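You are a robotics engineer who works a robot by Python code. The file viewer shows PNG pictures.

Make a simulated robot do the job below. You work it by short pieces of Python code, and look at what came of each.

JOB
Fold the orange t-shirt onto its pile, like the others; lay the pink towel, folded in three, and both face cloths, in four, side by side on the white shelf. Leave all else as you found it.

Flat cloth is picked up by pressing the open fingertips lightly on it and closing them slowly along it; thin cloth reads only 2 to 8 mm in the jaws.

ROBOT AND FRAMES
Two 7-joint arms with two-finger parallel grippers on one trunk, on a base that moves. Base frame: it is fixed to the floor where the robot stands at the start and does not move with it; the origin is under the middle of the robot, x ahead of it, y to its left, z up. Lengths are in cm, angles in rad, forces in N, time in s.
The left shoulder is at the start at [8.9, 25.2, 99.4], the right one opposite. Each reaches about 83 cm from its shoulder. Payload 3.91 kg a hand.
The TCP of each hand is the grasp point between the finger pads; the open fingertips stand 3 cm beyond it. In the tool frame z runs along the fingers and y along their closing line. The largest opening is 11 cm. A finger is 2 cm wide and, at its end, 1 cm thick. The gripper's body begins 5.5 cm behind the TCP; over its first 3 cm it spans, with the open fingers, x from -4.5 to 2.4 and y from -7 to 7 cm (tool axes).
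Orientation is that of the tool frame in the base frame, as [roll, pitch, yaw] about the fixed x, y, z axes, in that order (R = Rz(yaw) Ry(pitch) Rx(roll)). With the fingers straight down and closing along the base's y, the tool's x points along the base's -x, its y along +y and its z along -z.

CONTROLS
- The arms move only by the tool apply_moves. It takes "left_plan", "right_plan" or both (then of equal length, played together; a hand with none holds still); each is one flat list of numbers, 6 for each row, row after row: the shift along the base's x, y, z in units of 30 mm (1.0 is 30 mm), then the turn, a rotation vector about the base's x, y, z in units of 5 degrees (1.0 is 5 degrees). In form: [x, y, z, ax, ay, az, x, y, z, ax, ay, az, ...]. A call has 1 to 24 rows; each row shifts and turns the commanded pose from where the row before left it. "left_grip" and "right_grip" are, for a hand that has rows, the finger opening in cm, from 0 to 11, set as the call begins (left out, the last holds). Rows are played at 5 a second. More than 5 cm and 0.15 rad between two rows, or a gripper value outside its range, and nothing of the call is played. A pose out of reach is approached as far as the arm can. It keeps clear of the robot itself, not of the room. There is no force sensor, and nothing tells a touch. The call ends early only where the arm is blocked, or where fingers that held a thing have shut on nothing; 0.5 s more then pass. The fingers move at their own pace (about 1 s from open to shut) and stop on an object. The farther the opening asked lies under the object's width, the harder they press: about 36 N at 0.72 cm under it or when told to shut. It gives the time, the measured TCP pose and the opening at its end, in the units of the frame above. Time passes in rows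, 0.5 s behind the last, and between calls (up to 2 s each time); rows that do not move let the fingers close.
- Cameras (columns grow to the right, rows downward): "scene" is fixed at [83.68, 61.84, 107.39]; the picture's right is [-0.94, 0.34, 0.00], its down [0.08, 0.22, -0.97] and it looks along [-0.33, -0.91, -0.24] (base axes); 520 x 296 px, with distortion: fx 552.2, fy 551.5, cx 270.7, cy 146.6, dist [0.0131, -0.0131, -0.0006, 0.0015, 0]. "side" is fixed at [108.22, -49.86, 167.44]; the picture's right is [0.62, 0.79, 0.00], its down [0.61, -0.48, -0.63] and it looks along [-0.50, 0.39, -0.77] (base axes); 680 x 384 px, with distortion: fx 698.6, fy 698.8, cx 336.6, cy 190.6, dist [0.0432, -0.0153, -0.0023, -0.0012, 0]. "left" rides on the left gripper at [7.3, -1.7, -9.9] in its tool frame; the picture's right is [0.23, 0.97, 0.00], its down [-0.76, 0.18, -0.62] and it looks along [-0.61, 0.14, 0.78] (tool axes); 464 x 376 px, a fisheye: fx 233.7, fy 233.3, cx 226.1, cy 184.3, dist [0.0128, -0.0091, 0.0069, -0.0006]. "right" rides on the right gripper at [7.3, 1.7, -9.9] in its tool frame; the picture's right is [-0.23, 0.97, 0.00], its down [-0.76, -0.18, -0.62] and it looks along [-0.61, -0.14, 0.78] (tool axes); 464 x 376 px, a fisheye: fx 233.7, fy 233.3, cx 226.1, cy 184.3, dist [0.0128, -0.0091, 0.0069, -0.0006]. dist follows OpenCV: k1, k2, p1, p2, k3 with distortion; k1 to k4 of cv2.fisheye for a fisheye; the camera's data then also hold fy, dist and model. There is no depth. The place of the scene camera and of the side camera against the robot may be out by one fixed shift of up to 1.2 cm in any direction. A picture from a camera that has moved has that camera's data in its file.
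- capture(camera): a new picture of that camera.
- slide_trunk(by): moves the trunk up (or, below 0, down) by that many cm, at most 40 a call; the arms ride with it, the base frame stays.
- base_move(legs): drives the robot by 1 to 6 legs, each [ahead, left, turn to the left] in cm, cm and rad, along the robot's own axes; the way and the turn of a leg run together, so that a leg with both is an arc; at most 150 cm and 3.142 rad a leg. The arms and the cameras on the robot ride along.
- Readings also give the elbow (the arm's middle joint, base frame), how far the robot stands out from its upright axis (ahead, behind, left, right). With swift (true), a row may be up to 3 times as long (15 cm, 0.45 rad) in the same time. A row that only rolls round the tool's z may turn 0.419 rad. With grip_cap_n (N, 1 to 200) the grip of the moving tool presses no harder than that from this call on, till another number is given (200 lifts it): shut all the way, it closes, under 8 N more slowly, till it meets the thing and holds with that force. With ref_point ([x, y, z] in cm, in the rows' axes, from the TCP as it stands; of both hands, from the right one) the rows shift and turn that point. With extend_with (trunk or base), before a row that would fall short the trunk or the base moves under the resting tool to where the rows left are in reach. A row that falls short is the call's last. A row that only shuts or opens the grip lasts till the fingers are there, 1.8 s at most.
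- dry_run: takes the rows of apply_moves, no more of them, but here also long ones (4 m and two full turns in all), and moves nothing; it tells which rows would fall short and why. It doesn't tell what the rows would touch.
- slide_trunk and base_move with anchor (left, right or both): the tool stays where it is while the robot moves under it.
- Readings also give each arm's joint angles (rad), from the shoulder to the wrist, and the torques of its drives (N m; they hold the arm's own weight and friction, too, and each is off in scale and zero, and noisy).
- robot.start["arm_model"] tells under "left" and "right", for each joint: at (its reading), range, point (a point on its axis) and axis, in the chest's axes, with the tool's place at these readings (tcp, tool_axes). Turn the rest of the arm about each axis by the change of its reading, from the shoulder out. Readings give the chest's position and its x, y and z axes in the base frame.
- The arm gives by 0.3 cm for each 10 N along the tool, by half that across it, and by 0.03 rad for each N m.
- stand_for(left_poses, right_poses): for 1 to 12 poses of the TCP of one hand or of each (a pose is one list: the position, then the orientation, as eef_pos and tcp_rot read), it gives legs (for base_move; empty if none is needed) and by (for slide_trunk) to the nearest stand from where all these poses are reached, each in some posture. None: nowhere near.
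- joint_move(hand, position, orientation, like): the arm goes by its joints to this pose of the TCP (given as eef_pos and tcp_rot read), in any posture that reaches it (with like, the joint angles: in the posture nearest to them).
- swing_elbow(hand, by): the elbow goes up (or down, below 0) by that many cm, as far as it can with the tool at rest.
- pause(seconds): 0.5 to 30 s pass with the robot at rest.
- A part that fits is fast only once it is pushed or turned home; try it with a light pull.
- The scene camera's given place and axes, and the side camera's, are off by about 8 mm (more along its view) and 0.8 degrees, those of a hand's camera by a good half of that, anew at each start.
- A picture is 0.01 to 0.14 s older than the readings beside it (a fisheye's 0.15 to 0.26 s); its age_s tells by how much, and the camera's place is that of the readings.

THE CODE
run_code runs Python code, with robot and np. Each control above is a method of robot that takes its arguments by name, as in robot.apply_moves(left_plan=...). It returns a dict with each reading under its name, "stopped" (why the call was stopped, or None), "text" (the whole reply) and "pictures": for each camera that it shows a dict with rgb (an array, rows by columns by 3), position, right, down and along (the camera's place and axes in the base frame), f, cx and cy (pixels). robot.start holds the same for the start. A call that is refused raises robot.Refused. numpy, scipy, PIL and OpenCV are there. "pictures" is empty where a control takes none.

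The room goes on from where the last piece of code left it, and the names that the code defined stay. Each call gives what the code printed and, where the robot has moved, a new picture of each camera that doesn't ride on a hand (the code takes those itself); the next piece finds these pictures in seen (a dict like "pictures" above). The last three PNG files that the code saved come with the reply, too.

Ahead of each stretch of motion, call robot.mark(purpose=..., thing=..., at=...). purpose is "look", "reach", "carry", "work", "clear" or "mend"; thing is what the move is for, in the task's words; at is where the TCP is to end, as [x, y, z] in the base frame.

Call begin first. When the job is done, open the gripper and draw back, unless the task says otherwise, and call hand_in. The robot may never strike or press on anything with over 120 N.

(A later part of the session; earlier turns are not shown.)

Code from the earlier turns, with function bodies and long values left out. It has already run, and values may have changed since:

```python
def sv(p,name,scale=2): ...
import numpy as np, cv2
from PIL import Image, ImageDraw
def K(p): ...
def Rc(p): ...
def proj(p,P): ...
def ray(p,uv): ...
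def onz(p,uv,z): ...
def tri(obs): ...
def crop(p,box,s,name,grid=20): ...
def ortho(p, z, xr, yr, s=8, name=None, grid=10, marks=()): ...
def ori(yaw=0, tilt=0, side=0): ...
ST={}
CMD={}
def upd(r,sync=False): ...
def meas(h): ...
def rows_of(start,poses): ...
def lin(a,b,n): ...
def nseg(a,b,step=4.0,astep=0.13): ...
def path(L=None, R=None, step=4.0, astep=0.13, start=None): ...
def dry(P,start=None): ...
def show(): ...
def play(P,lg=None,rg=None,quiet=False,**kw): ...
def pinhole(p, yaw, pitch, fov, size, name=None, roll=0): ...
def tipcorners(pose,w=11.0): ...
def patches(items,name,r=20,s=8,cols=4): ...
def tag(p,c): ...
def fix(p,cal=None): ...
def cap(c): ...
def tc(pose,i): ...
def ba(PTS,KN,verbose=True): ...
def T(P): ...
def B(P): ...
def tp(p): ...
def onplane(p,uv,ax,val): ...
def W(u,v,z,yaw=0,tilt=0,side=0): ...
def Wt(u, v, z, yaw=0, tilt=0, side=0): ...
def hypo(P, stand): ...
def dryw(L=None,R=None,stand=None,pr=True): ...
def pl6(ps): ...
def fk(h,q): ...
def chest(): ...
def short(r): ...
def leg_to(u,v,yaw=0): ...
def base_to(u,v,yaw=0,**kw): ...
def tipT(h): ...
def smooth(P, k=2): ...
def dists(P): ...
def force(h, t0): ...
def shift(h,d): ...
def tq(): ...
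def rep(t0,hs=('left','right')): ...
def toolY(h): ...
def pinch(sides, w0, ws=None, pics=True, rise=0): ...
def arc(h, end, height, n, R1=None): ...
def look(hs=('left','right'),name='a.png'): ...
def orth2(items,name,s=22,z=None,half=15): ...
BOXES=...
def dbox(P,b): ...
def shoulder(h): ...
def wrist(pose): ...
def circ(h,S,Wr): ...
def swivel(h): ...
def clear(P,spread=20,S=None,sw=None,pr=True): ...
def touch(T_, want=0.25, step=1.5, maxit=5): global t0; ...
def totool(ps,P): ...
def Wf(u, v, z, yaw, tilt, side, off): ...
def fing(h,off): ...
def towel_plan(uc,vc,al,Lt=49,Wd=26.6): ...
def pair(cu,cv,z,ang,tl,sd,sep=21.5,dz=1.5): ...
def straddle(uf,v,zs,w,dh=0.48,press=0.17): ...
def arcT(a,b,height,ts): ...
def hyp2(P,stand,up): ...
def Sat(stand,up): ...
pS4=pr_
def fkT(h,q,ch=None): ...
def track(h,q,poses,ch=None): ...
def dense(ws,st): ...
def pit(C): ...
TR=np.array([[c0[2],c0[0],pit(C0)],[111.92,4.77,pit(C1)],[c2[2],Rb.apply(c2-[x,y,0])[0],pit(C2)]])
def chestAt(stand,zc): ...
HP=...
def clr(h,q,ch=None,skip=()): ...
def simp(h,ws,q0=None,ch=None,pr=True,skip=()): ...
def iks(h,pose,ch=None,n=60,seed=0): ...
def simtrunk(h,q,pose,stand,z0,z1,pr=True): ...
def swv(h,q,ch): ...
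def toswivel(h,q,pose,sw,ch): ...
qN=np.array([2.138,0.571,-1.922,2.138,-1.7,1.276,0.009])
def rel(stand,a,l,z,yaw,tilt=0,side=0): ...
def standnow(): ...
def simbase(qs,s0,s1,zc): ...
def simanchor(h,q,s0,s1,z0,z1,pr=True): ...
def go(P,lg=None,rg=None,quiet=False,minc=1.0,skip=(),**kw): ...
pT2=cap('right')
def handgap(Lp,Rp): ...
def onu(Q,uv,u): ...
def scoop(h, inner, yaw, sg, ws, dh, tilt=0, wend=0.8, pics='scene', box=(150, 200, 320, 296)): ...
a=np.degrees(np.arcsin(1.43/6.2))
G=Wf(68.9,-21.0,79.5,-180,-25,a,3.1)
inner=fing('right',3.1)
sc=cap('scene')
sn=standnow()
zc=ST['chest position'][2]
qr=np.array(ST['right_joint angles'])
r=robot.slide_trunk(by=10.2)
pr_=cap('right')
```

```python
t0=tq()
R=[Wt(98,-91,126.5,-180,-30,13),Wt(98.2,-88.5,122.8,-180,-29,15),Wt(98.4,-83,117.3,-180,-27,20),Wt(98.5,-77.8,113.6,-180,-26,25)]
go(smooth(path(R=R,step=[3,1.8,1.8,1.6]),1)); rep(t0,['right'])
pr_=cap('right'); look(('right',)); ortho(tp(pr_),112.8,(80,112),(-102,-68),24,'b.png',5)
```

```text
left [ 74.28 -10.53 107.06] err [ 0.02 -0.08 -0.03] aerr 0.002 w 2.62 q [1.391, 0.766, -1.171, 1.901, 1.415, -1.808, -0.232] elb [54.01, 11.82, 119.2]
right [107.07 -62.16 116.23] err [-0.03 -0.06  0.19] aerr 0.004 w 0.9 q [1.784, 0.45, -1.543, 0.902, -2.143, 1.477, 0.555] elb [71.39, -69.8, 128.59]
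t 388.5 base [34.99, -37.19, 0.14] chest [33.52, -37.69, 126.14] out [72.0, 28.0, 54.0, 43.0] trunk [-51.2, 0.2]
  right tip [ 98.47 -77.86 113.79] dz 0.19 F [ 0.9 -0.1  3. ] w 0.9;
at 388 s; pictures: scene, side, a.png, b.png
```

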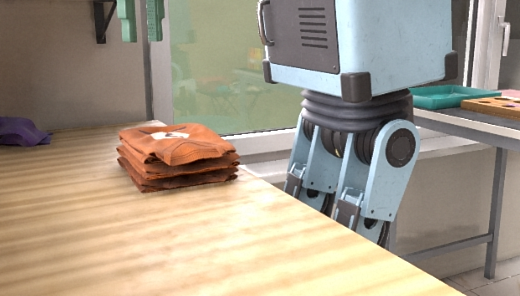

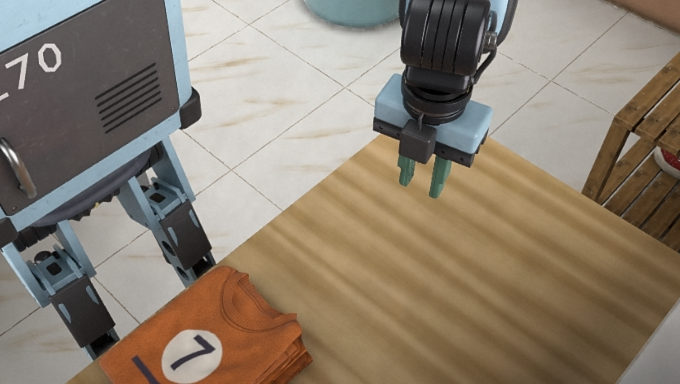

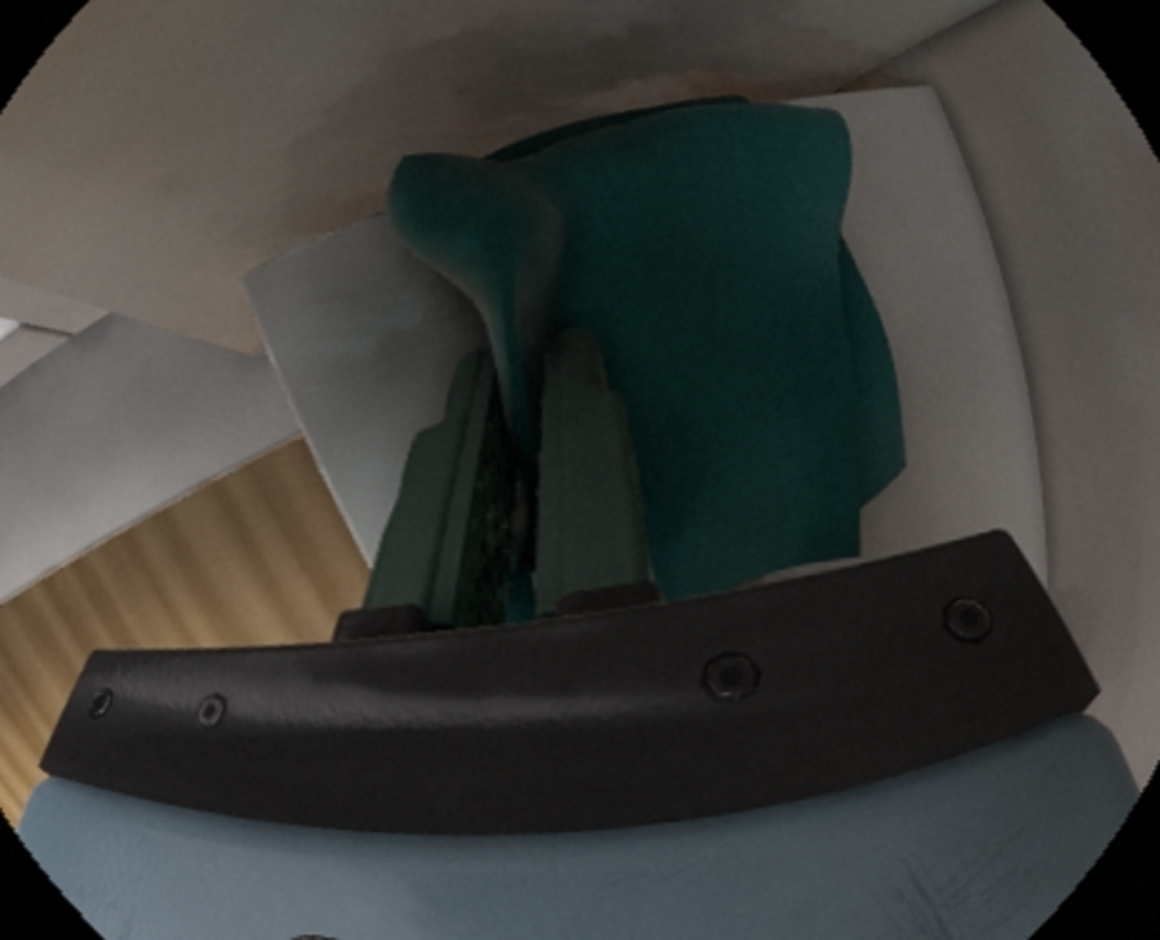

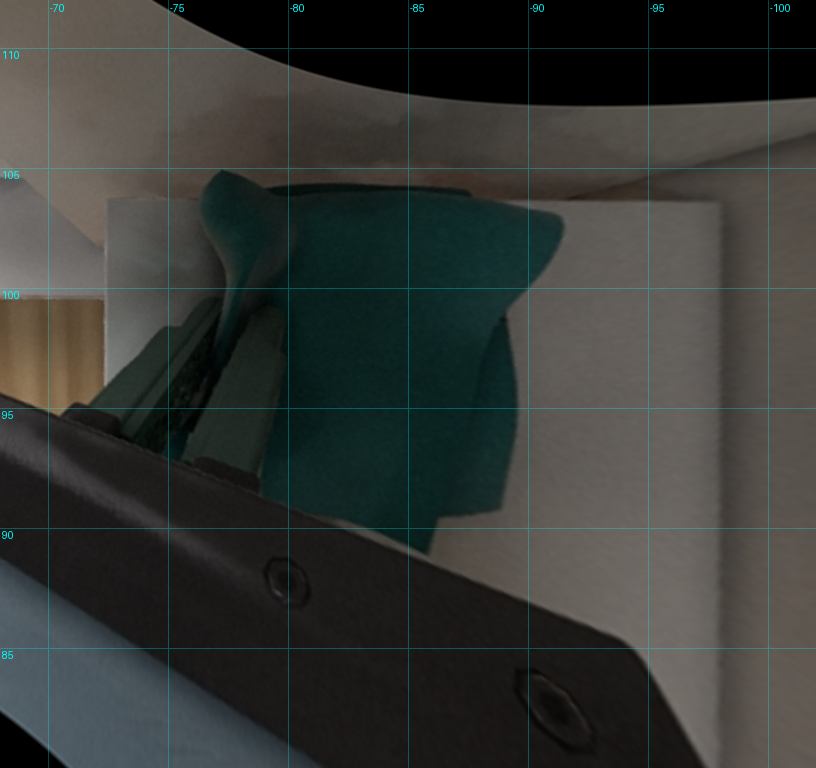

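```python
robot.mark(purpose='clear',thing='teal face cloth',at=[float(x) for x in B([88,-68,126])])
f=fing('right',0.95); print(f)
go({'right':[Wf(f[0],f[1],f[2]+0.3,-180,-26,15,1.7),Wf(f[0],f[1],f[2]+0.5,-180,-26,8,2.6)]},rg=4.2,quiet=True)
go(smooth(path(R=[shift('right',[-0.5,0.5,4.5]),Wt(92,-72,123,-160,-14,14),Wt(86,-68,125,-125,4,10)],step=[1.8,3,3],astep=0.14),1))
pr_=cap('right'); pS5=pr_; look(('right',)); ortho(tp(pr_),112.6,(52,110),(-104,-66),17,'b.png',5)
```

```text
[ 98.32399953 -78.6609924  113.96085444]
Traceback (most recent call last):
  File "code166", line 3, in <module>
    go({'right':[Wf(f[0],f[1],f[2]+0.3,-180,-26,15,1.7),Wf(f[0],f[1],f[2]+0.5,-180,-26,8,2.6)]},rg=4.2,quiet=True)
    ~~^^^^^^^^^^^^^^^^^^^^^^^^^^^^^^^^^^^^^^^^^^^^^^^^^^^^^^^^^^^^^^^^^^^^^^^^^^^^^^^^^^^^^^^^^^^^^^^^^^^^^^^^^^^^
  File "code127", line 11, in go
    r=play(P,lg=lg,rg=rg,quiet=quiet,**kw)
  File "code4", line 54, in play
    r=robot.apply_moves(**args); upd(r)
Refused: row 1 steps farther than a row can; nothing moved
at 388 s; pictures: scene, side
```

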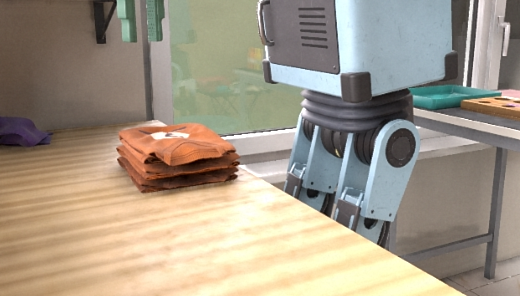

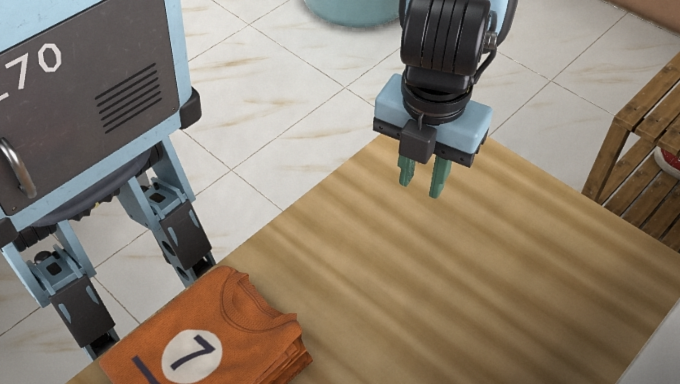

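```python
go({'right':[Wf(f[0],f[1],f[2]+0.3,-180,-26,17.5,1.7),Wf(f[0],f[1],f[2]+0.5,-180,-26,10,2.6)]},rg=4.2,quiet=True)
go(smooth(path(R=[shift('right',[-0.5,0.5,4.5]),Wt(92,-72,123,-160,-14,14),Wt(86,-68,125,-125,4,10)],step=[1.8,3,3],astep=0.14),1))
pr_=cap('right'); pS5=pr_; look(('right',)); ortho(tp(pr_),112.6,(52,110),(-104,-66),17,'b.png',5)
```

```text
left [ 74.34 -10.49 107.05] err [ 0.08 -0.04 -0.04] aerr 0.002 w 2.62 q [1.389, 0.766, -1.171, 1.899, 1.414, -1.806, -0.234] elb [53.99, 11.8, 119.19]
right [ 94.34 -54.82 127.9 ] err [ 0.01 -0.   -0.05] aerr 0.003 w 4.22 q [2.058, 0.475, -1.559, 1.094, -1.557, 1.878, -0.377] elb [69.3, -70.89, 136.88]
t 392.1 base [35.0, -37.19, 0.14] chest [33.58, -37.69, 126.16] out [63.0, 28.0, 54.0, 44.0] trunk [-51.2, 0.2]
at 392 s; pictures: scene, side, a.png, b.png
```

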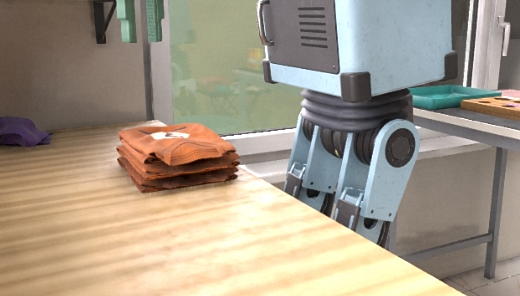

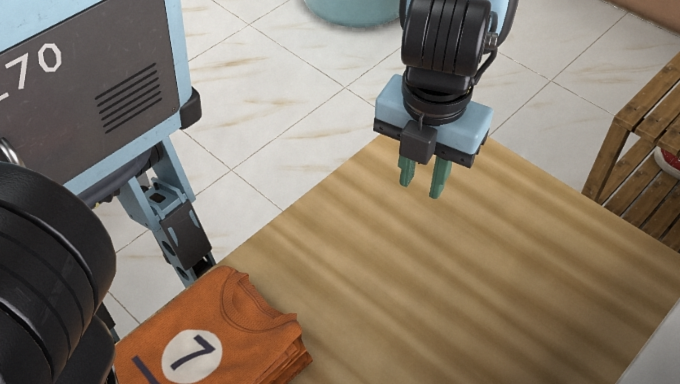

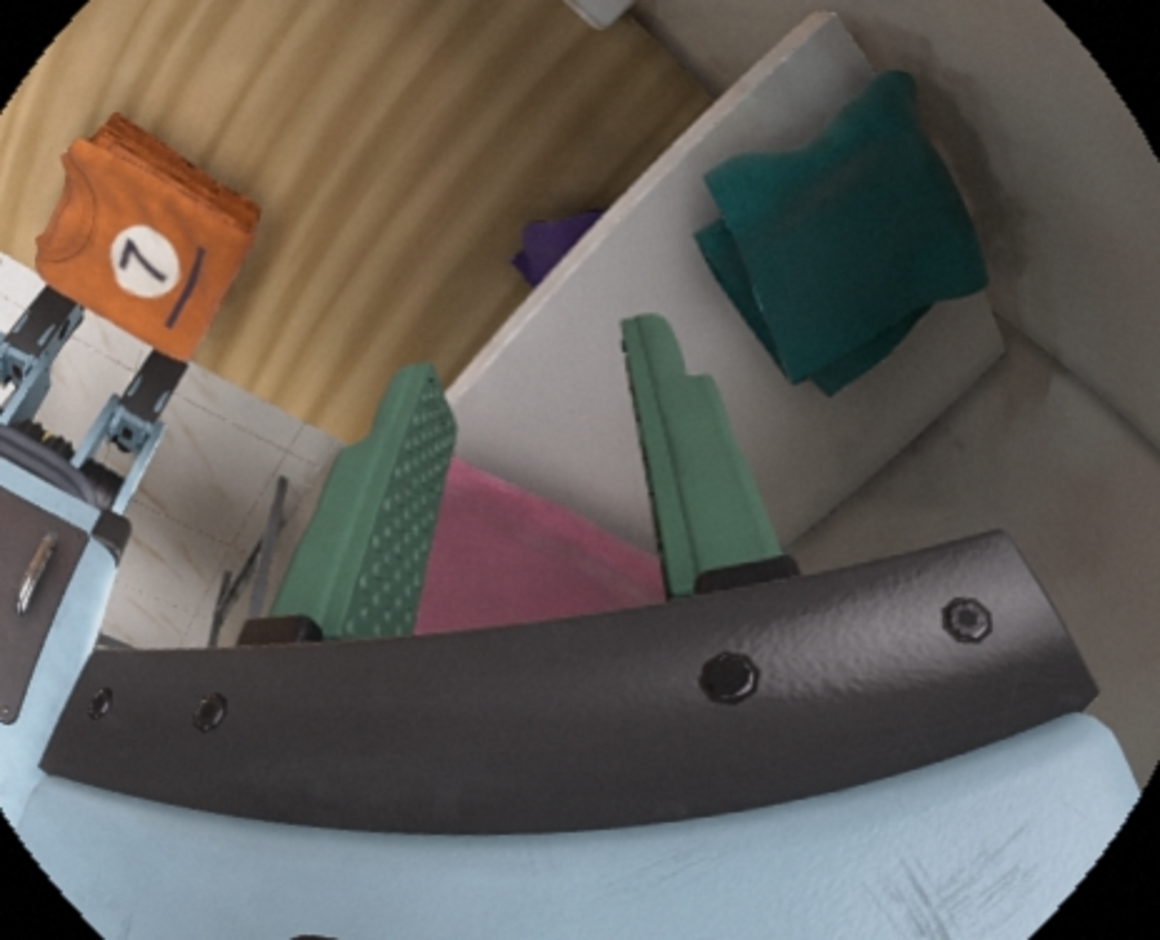

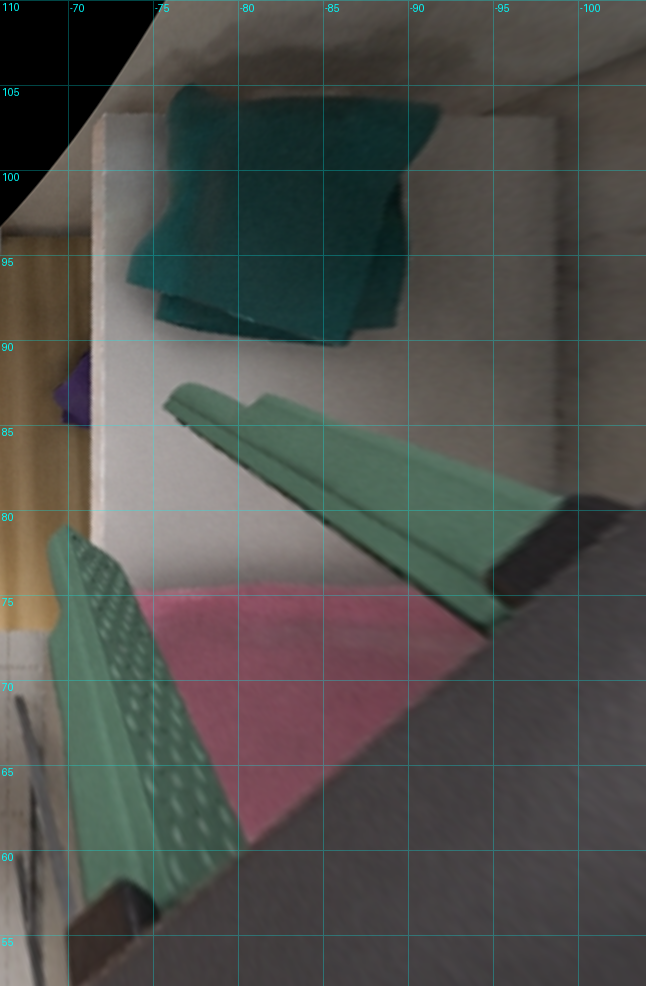

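```python
BOXES['teal']=(np.array([89.5,-91,111]),np.array([105,-73.5,115.5]))
print('here'); simp('right',[Wt(74,-78,122,-160,-8,6),Wt(64,-85.5,117,-180,-8,0),Wt(64,-85.5,113.2,-180,-8,0),Wt(62,-85.5,113.2,-180,-8,0),Wt(64,-80,120,-170,-8,0),Wt(72,-62,122,-120,5,0)],skip=('towel',))
sn=standnow()
for SF2 in[(28,-22,-25),(29,-24,-20),(27,-20,-25),(30,-18,-20),(28,-15,-20)]:
  for zc in(100,105):
    ch=chestAt(SF2,zc); pre=Wt(72,-60,93,-65,30)
    q0=simp('right',[rel(SF2,42,-15,95,-90),pre],q0=qN,ch=ch,pr=False)[0][-1]
    for sw in(-10,5):
        q=toswivel('right',q0,pre,sw,ch)
        o,wr,er=simp('right',[Wt(75,-71,86,-70,45),Wt(79,-81,81,-80,42),Wt(79.5,-82.5,78.7,-90,34),Wt(77,-75,85,-80,46),Wt(78,-65,102,-68,42)],q0=q,ch=ch,pr=False,skip=('table',))
        print(SF2,zc,'sw %.0f'%swv('right',q,ch),wr,'%.1f'%er,o[2].round(1))
```

```text
here
   [ 74. -78. 122.] [ 2.05  1.05 -1.49  1.77 -1.47  1.82  0.38] elb [ 48. -95. 133.] (-2.7, 'elbow', 'wall') err 0.0 lim j6 0.19
   [ 64. -86. 117.] [ 2.02  1.46 -1.5   2.05 -1.43  1.79  0.6 ] elb [  36. -100.  128.] (-8.0, 'elbow', 'wall') err 0.0 lim j6 0.22
   [ 64. -86. 113.] [ 1.96  1.5  -1.55  2.1  -1.49  1.69  0.6 ] elb [  35. -100.  127.] (-8.0, 'elbow', 'wall') err 0.0 lim j6 0.32
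   [ 62. -85. 113.] [ 1.97  1.55 -1.54  2.16 -1.48  1.7   0.61] elb [  33. -100.  127.] (-8.0, 'elbow', 'wall') err 0.0 lim j6 0.30
   [ 64. -80. 120.] [ 2.07  1.34 -1.46  2.09 -1.33  1.82  0.61] elb [ 39. -99. 130.] (-8.0, 'elbow', 'wall') err 0.0 lim j6 0.19
   [ 72. -62. 122.] [ 2.02  0.65 -1.48  1.68 -1.27  1.91  0.03] elb [ 57. -85. 135.] (-6.5, 'elbow', 'wall') err 0.0 lim j6 0.09
(28, -22, -25) 100 sw -2 (-2.3, 'fore', 'shelf') 0.0 [ 2.2  0.5 -1.6  1.1 -2.2  1.6 -1.4]
(28, -22, -25) 100 sw 5 (-2.6, 'fore', 'shelf') 0.0 [ 2.2  0.4 -1.7  1.1 -2.1  1.6 -1.4]
(28, -22, -25) 105 sw -7 (-2.3, 'fore', 'shelf') 0.0 [ 2.   0.4 -1.5  1.  -2.3  1.6 -1.4]
(28, -22, -25) 105 sw 5 (-3.0, 'fore', 'shelf') 0.0 [ 2.1  0.4 -1.7  1.  -2.1  1.5 -1.4]
(29, -24, -20) 100 sw 3 (-4.8, 'fore', 'shelf') 0.0 [ 2.2  0.6 -1.7  1.3 -2.1  1.7 -1.3]
(29, -24, -20) 100 sw 5 (-5.1, 'fore', 'shelf') 0.0 [ 2.3  0.6 -1.8  1.3 -2.   1.6 -1.2]
(29, -24, -20) 105 sw -2 (-5.2, 'fore', 'shelf') 0.0 [ 2.1  0.6 -1.6  1.2 -2.2  1.6 -1.3]
(29, -24, -20) 105 sw 5 (-5.7, 'fore', 'shelf') 0.0 [ 2.1  0.6 -1.8  1.2 -2.1  1.6 -1.2]
(27, -20, -25) 100 sw -2 (-0.7, 'fore', 'shelf') 0.0 [ 2.2  0.4 -1.6  0.9 -2.2  1.6 -1.5]
(27, -20, -25) 100 sw 5 (-1.0, 'fore', 'shelf') 0.0 [ 2.2  0.4 -1.7  0.9 -2.1  1.5 -1.5]
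(27, -20, -25) 105 sw -10 (-0.6, 'fore', 'shelf') 0.0 [ 2.   0.4 -1.5  0.8 -2.3  1.5 -1.5]
(27, -20, -25) 105 sw 5 (-1.4, 'fore', 'shelf') 0.0 [ 2.1  0.4 -1.7  0.8 -2.1  1.4 -1.5]
(30, -18, -20) 100 sw -2 (-2.0, 'fore', 'shelf') 0.0 [ 2.2  0.7 -1.6  1.2 -2.1  1.6 -1.4]
(30, -18, -20) 100 sw 5 (-2.3, 'fore', 'shelf') 0.0 [ 2.3  0.7 -1.8  1.2 -2.   1.6 -1.4]
(30, -18, -20) 105 sw -8 (-2.0, 'fore', 'shelf') 0.0 [ 2.   0.7 -1.5  1.1 -2.3  1.6 -1.4]
(30, -18, -20) 105 sw 5 (-2.7, 'fore', 'shelf') 0.0 [ 2.1  0.7 -1.8  1.1 -2.1  1.5 -1.4]
(28, -15, -20) 100 sw -7 (0.4, 'hand', 'pile') 0.0 [ 2.1  0.6 -1.5  1.  -2.2  1.6 -1.6]
(28, -15, -20) 100 sw 5 (0.3, 'fore', 'shelf') 0.0 [ 2.3  0.6 -1.8  1.  -2.   1.5 -1.5]
(28, -15, -20) 105 sw -10 (0.4, 'hand', 'pile') 0.0 [ 2.   0.6 -1.4  0.9 -2.3  1.5 -1.6]
(28, -15, -20) 105 sw 5 (-0.1, 'fore', 'shelf') 0.0 [ 2.1  0.6 -1.8  0.9 -2.1  1.4 -1.5]
at 392 s; pictures: none, as the robot has not moved
```

```python
crop(pT2,(290,80,410,170),10,'c.png',10)
orth2([(pT2,(84,-88),[]),(pS4,(84,-84),[])],'b.png',s=26,z=78.2,half=13)
sc=cap('scene'); crop(sc,(0,105,70,155),14,'e.png',10)
```

```text
at 392 s; pictures: c.png, b.png, e.png
```

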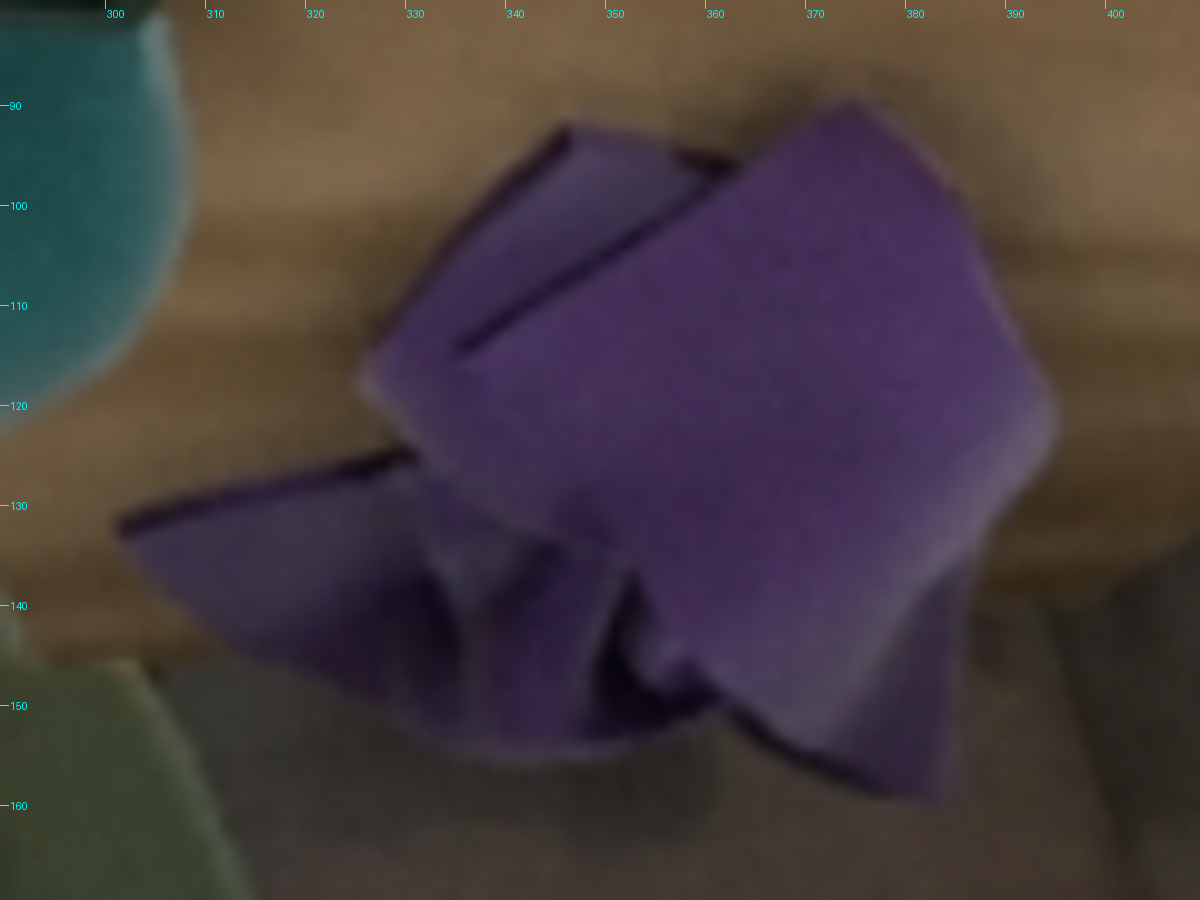

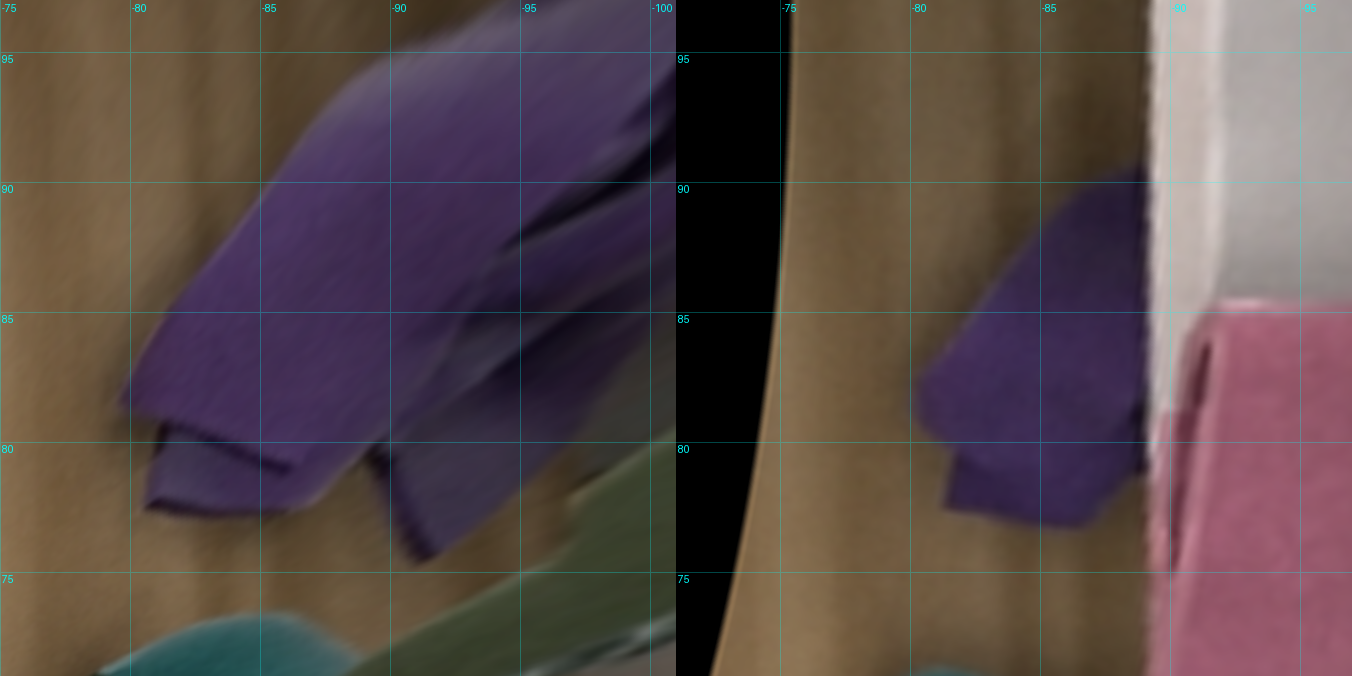

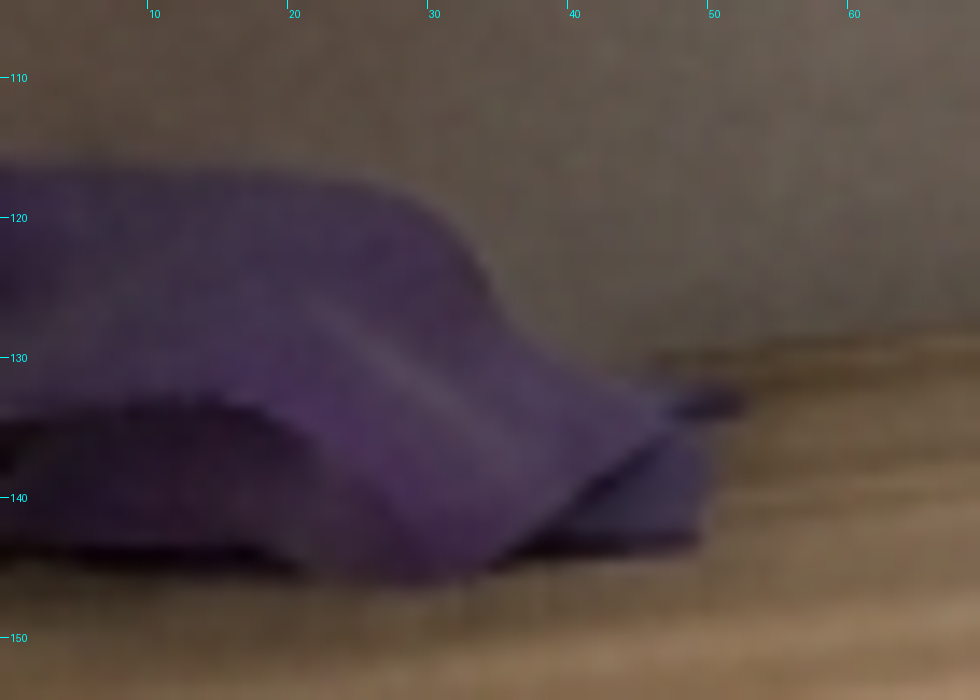

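```python
qr=np.array(ST['right_joint angles']); sn=standnow()
for SF2 in[(28,-20,-20),(30,-20,-20),(28,-24,-25),(30,-24,-25),(30,-17,-15),(28,-28,-30)]:
    chT=chestAt(SF2,126.2); p0=fkT('right',qr,chT)[:2]
    o,w1,e1=simp('right',[Wt(72,-72,122,-160,-6,8),Wt(64,-85.5,117,-180,-8,0),Wt(64,-85.5,113.2,-180,-8,0),Wt(62,-85.5,113.2,-180,-8,0),Wt(64,-80,120,-170,-8,0),Wt(74,-60,122,-100,20,0),Wt(78,-60,116,-72,42,0)],q0=qr,ch=chT,pr=False,skip=('towel',))
    print(SF2,T(p0[0]).round(0),simbase({'right':qr},sn,SF2,126.2),w1,'%.1f'%e1,o[2].round(1))
    for zc in(100,104):
        q,ps_=simtrunk('right',o[-1],Wt(78,-60,116,-72,42,0),SF2,126.2,zc); ch=chestAt(SF2,zc)
        o2,wr,er=simp('right',[Wt(78,-72,85,-70,50),Wt(77.5,-88,82.5,-66,46),Wt(78,-91.7,78.8,-66,36),Wt(77.5,-88,82.5,-66,46),Wt(78,-74,85,-70,50),Wt(80,-62,102,-68,42)],q0=q,ch=ch,pr=False,skip=('table',))
        print('    ',zc,wr,'%.1f'%er,o2[2].round(1))
```

```text
(28, -20, -20) [ 72. -63. 128.] (12.1, 'hand', 'back') (7.5, 'fore', 'wall') 0.0 [ 1.8  0.9 -1.5  1.  -1.5  1.6 -0.3]
  trunk 100 [ 2.44  0.46 -1.66  1.72 -1.99  1.94 -1.1 ] elb [ 52. -68. 106.] (-2.7, 'elbow', 'shelf')
     100 (-2.0, 'fore', 'shelf') 0.0 [ 2.3  0.9 -1.8  1.2 -2.1  1.2 -1.8]
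  trunk 104 [ 2.41  0.45 -1.67  1.69 -2.    1.92 -1.11] elb [ 52. -68. 110.] (-2.4, 'elbow', 'shelf')
     104 (-2.5, 'elbow', 'shelf') 0.0 [ 2.2  0.8 -1.9  1.2 -2.1  1.1 -1.8]
(30, -20, -20) [ 74. -63. 128.] (12.1, 'hand', 'back') (7.5, 'fore', 'wall') 0.0 [ 1.9  1.  -1.5  1.1 -1.5  1.6 -0.2]
  trunk 100 [ 2.43  0.5  -1.64  1.81 -1.99  1.98 -1.06] elb [ 53. -69. 106.] (-4.1, 'elbow', 'shelf')
     100 (-3.1, 'fore', 'shelf') 0.0 [ 2.3  0.9 -1.8  1.3 -2.1  1.2 -1.8]
  trunk 104 [ 2.4   0.49 -1.65  1.78 -1.99  1.96 -1.08] elb [ 53. -69. 110.] (-3.9, 'elbow', 'shelf')
     104 (-3.9, 'elbow', 'shelf') 0.0 [ 2.2  0.9 -1.9  1.3 -2.1  1.1 -1.8]
(28, -24, -25) [ 68. -71. 128.] (12.1, 'hand', 'back') (7.5, 'fore', 'wall') 0.0 [ 1.8  0.8 -1.5  1.  -1.5  1.6 -0.2]
  trunk 100 [ 2.45  0.24 -1.66  1.61 -1.96  1.93 -1.07] elb [ 52. -69. 107.] (-3.0, 'elbow', 'shelf')
     100 (-3.0, 'fore', 'shelf') 0.0 [ 2.3  0.7 -1.8  1.2 -2.1  1.2 -1.8]
  trunk 104 [ 2.42  0.23 -1.68  1.58 -1.96  1.91 -1.09] elb [ 52. -68. 111.] (-2.7, 'elbow', 'shelf')
     104 (-3.5, 'fore', 'shelf') 0.0 [ 2.2  0.7 -1.9  1.2 -2.1  1.2 -1.7]
(30, -24, -25) [ 70. -71. 128.] (12.1, 'hand', 'back') (7.5, 'fore', 'wall') 0.0 [ 1.8  0.9 -1.5  1.1 -1.5  1.6 -0.1]
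  trunk 100 [ 2.44  0.28 -1.64  1.7  -1.95  1.97 -1.03] elb [ 54. -70. 107.] (-4.7, 'elbow', 'shelf')
     100 (-4.0, 'fore', 'shelf') 0.0 [ 2.3  0.8 -1.8  1.3 -2.1  1.3 -1.7]
  trunk 104 [ 2.41  0.27 -1.66  1.67 -1.95  1.94 -1.04] elb [ 53. -69. 111.] (-4.4, 'elbow', 'shelf')
     104 (-4.5, 'elbow', 'shelf') 0.0 [ 2.2  0.7 -1.9  1.3 -2.1  1.2 -1.7]
(30, -17, -15) [ 78. -56. 128.] (12.1, 'hand', 'back') (7.5, 'fore', 'wall') 0.0 [ 1.9  1.1 -1.6  1.1 -1.5  1.6 -0.3]
  trunk 100 [ 2.42  0.7  -1.62  1.9  -2.02  2.   -1.1 ] elb [ 53. -69. 105.] (-3.4, 'elbow', 'shelf')
     100 (-2.7, 'elbow', 'shelf') 0.0 [ 2.3  1.1 -1.8  1.3 -2.1  1.2 -1.9]
  trunk 104 [ 2.39  0.69 -1.64  1.88 -2.02  1.98 -1.11] elb [ 53. -69. 109.] (-3.5, 'elbow', 'shelf')
     104 (-3.3, 'elbow', 'shelf') 0.0 [ 2.2  1.  -1.8  1.2 -2.1  1.1 -1.8]
(28, -28, -30) [ 64. -78. 128.] (12.1, 'hand', 'back') (7.5, 'fore', 'wall') 0.0 [ 1.8  0.7 -1.5  1.1 -1.5  1.6 -0.1]
  trunk 100 [ 2.46  0.02 -1.67  1.47 -1.93  1.9  -1.07] elb [ 52. -68. 107.] (-2.7, 'elbow', 'shelf')
     100 (-3.5, 'fore', 'shelf') 0.0 [ 2.3  0.5 -1.8  1.2 -2.   1.3 -1.7]
  trunk 104 [ 2.43  0.01 -1.68  1.44 -1.93  1.88 -1.09] elb [ 52. -68. 111.] (-2.3, 'elbow', 'shelf')
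     104 (-4.0, 'fore', 'shelf') 0.0 [ 2.2  0.5 -1.9  1.2 -2.   1.2 -1.7]
at 392 s; pictures: none, as the robot has not moved
```

```python
import inspect
pS=cap('side'); pC=cap('scene')
Image.fromarray(pS['rgb']).resize((1360,768),Image.BICUBIC).save('a.png')
Image.fromarray(pC['rgb']).resize((1300,740),Image.BICUBIC).save('b.png')
print({k:v for k,v in ST.items()})
```

```text
{'stopped': None, 't': 392.1, 'left_eef_pos': [74.34, -10.49, 107.05], 'left_tcp_rot': [3.138, 0.003, 1.976], 'left_gripper_width': 2.62, 'left_joint angles': [1.389, 0.766, -1.171, 1.899, 1.414, -1.806, -0.234], 'left_joint torques': [17.94, 1.33, 9.08, 1.37, 0.05, -0.1, 0.01], 'left_elbow': [53.99, 11.8, 119.19], 'right_eef_pos': [94.34, -54.82, 127.9], 'right_tcp_rot': [2.967, 0.068, 1.103], 'right_gripper_width': 4.22, 'right_joint angles': [2.058, 0.475, -1.559, 1.094, -1.557, 1.878, -0.377], 'right_joint torques': [23.29, -1.06, 6.47, -0.65, -0.14, 0.04, 0.06], 'right_elbow': [69.3, -70.89, 136.88], 'trunk travel left (down, up)': [-51.2, 0.2], 'robot x, y, heading': [35.0, -37.19, 0.14], 'stands out': [63.0, 28.0, 54.0, 44.0], 'chest position': [33.58, -37.69, 126.16], 'chest axes': [[0.9828, 0.1347, -0.1263], [-0.1358, 0.9907, 0.0], [0.1251, 0.0171, 0.992]], 'arm_model': {'left': {'at': [2.49826, 0.62291, -1.56835, 1.78879, 1.84062, -1.68424, 1.18019], 'range': [[-1.15192, 2.96706], [-0.40143, 2.56563], [-2.56563, 2.56563], [0.03491, 2.51327], [-2.86234, 2.86234], [-2.00713, 2.00713], [-3.00197, 3.00197]], 'point': [[2.0, 18.2, 0.0], [2.0, 25.2, 0.0], [6.86, 31.02, 6.49], [19.26, 42.18, 23.03], [23.22, 34.33, 28.35], [28.11, 15.12, 34.96], [31.38, 15.11, 30.54]], 'axis': [[0.0, -1.0, 0.0], [-0.8001, 0.0, 0.5999], [-0.4872, -0.5834, -0.6498], [0.8009, -0.0019, -0.5988], [-0.2344, 0.9192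, -0.3165], [-0.7446, -0.3791, -0.5494], [-0.5945, 0.0021, 0.8041]], 'slides': [False, False, False, False, False, False, False], 'tcp': [39.41, 15.08, 19.68], 'tool_axes': [[-0.8041, 0.0017, -0.5945], [0.0026, 1.0, -0.0007], [0.5945, -0.0021, -0.8041]]}, 'right': {'at': [2.69322, 0.84125, -1.47864, 2.15147, -1.03079, 1.76296, -1.75999], 'range': [[-1.15192, 2.96706], [-0.40143, 2.56563], [-2.56563, 2.56563], [0.03491, 2.51327], [-2.86234, 2.86234], [-2.00713, 2.00713], [-3.00197, 3.00197]], 'point': [[2.0, -18.2, 0.0], [2.0, -25.2, 0.0], [4.89, -32.64, 6.0], [12.33, -48.02, 22.12], [13.86, -39.32, 27.38], [14.72, -19.19, 32.87], [17.94, -19.2, 28.41]], 'axis': [[0.0, -1.0, 0.0], [0.9011, 0.0, -0.4336], [0.289, -0.7455, 0.6006], [-0.927, -0.0613, 0.37], [0.0413, 0.9639, 0.2632], [-0.7963, 0.1909, -0.574], [0.5845, -0.0017, -0.8114]], 'slides': [False, False, False, False, False, False, False], 'tcp': [25.83, -19.22, 17.46], 'tool_axes': [[-0.8114, 0.0028, -0.5845], [0.0033, 1.0, 0.0003], [0.5845, -0.0017, -0.8114]]}}, "right joints allow a turn about the tool's z of": [3.316, -2.618], "left joints allow a turn about the tool's z of": [2.793, -2.967], 'stopped in row 6 (right hand)': 'the arm was blocked; the commanded pose is now the measured one', 'stopped in leg 1': "the robot was blocked (the scanner: something stands in the base's way); the commanded pose is now the measured one", 'left hand out of reach, approached as far as the arm can': 'row 5 (row 5: joint 4 at its end (1 is at the shoulder); short by 2.3 cm and 0.035 rad)', 'stopped in row 1 (left hand)': 'the held thing left the tool; the commanded pose is now the measured one', 'stopped in row 1 (right hand)': 'the held thing left the tool; the commanded pose is now the measured one'}
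at 392 s; pictures: a.png, b.png
```

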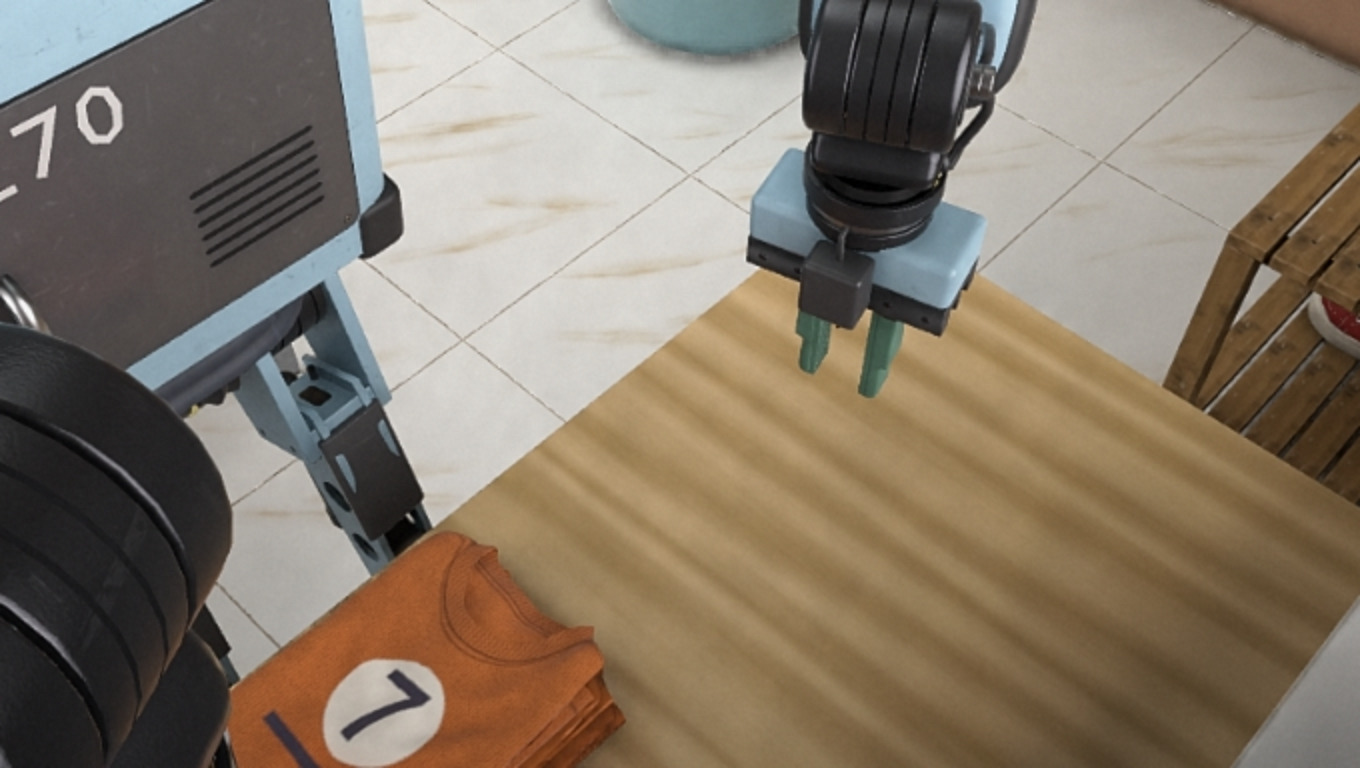

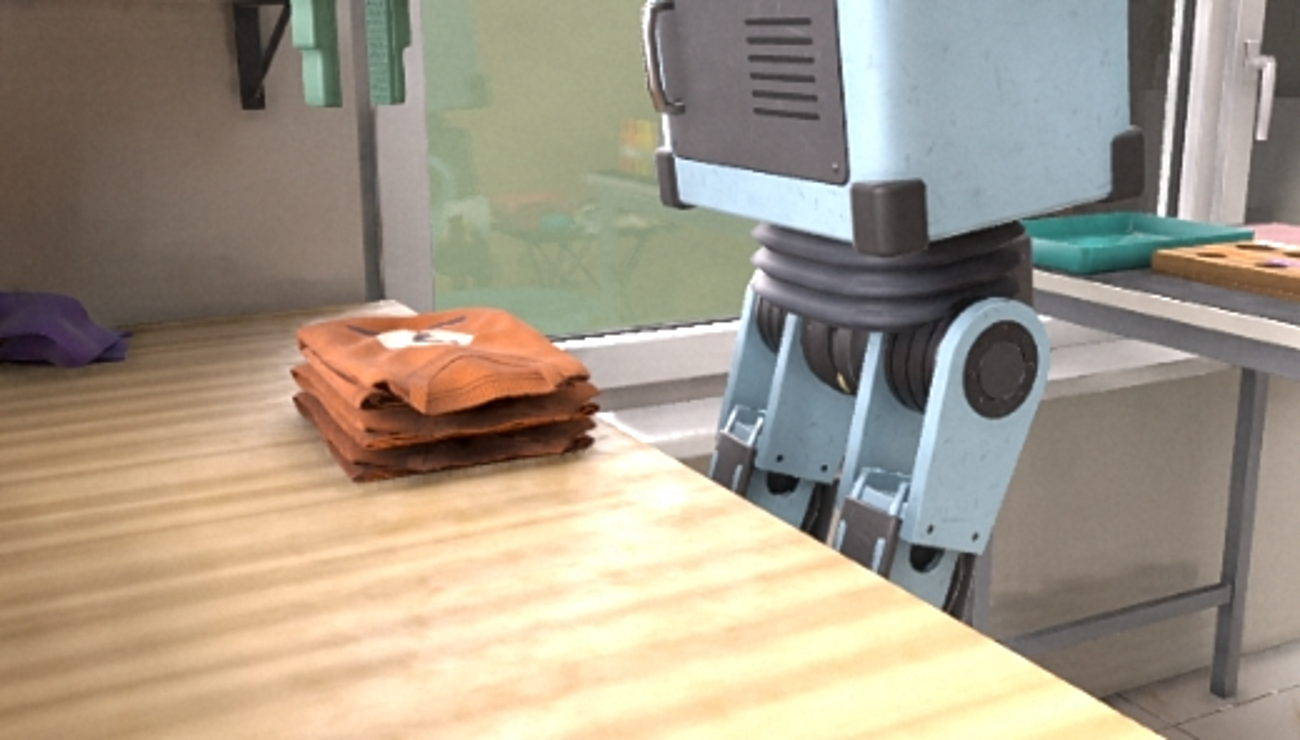

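```python
pR=cap('right')
ims=[]
for p in (pT2,pS4):
    print(T(p['position']).round(1))
    ims.append(np.array(ortho(tp(p),78.4,(66,104),(-104,-70),20,grid=5)))
Image.fromarray(np.hstack(ims)).save('a.png')
im=Image.fromarray(np.hstack([pT2['rgb'],pS4['rgb']])); im.resize((int(im.width*1.7),int(im.height*1.7)),Image.BICUBIC).save('b.png')
Image.fromarray(pR['rgb']).resize((1160,940),Image.BICUBIC).save('c.png')
print(TR); print(HP)
```

```text
[ 58.8 -59.8  93. ]
[ 69.8 -60.1 131.9]
[[100.56         7.3          0.62944969]
 [111.92         4.77         0.50242847]
 [126.28        -1.51516955   0.11787276]]
[[ -4.5  -6.   -5.5]
 [ -4.5  -6.   -8.5]
 [ -4.5   0.   -5.5]
 [ -4.5   0.   -8.5]
 [ -4.5   6.   -5.5]
 [ -4.5   6.   -8.5]
 [  2.4  -6.   -5.5]
 [  2.4  -6.   -8.5]
 [  2.4   0.   -5.5]
 [  2.4   0.   -8.5]
 [  2.4   6.   -5.5]
 [  2.4   6.   -8.5]
 [ -4.5  -4.5 -11. ]
 [ -4.5  -4.5 -14. ]
 [ -4.5   4.5 -11. ]
 [ -4.5   4.5 -14. ]
 [  4.5  -4.5 -11. ]
 [  4.5  -4.5 -14. ]
 [  4.5   4.5 -11. ]
 [  4.5   4.5 -14. ]
 [  5.5  -3.5  -8.5]
 [  5.5  -3.5 -12.5]
 [  5.5   3.5  -8.5]
 [  5.5   3.5 -12.5]
 [ 10.   -3.5  -8.5]
 [ 10.   -3.5 -12.5]
 [ 10.    3.5  -8.5]
 [ 10.    3.5 -12.5]]
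at 392 s; pictures: a.png, b.png, c.png
```

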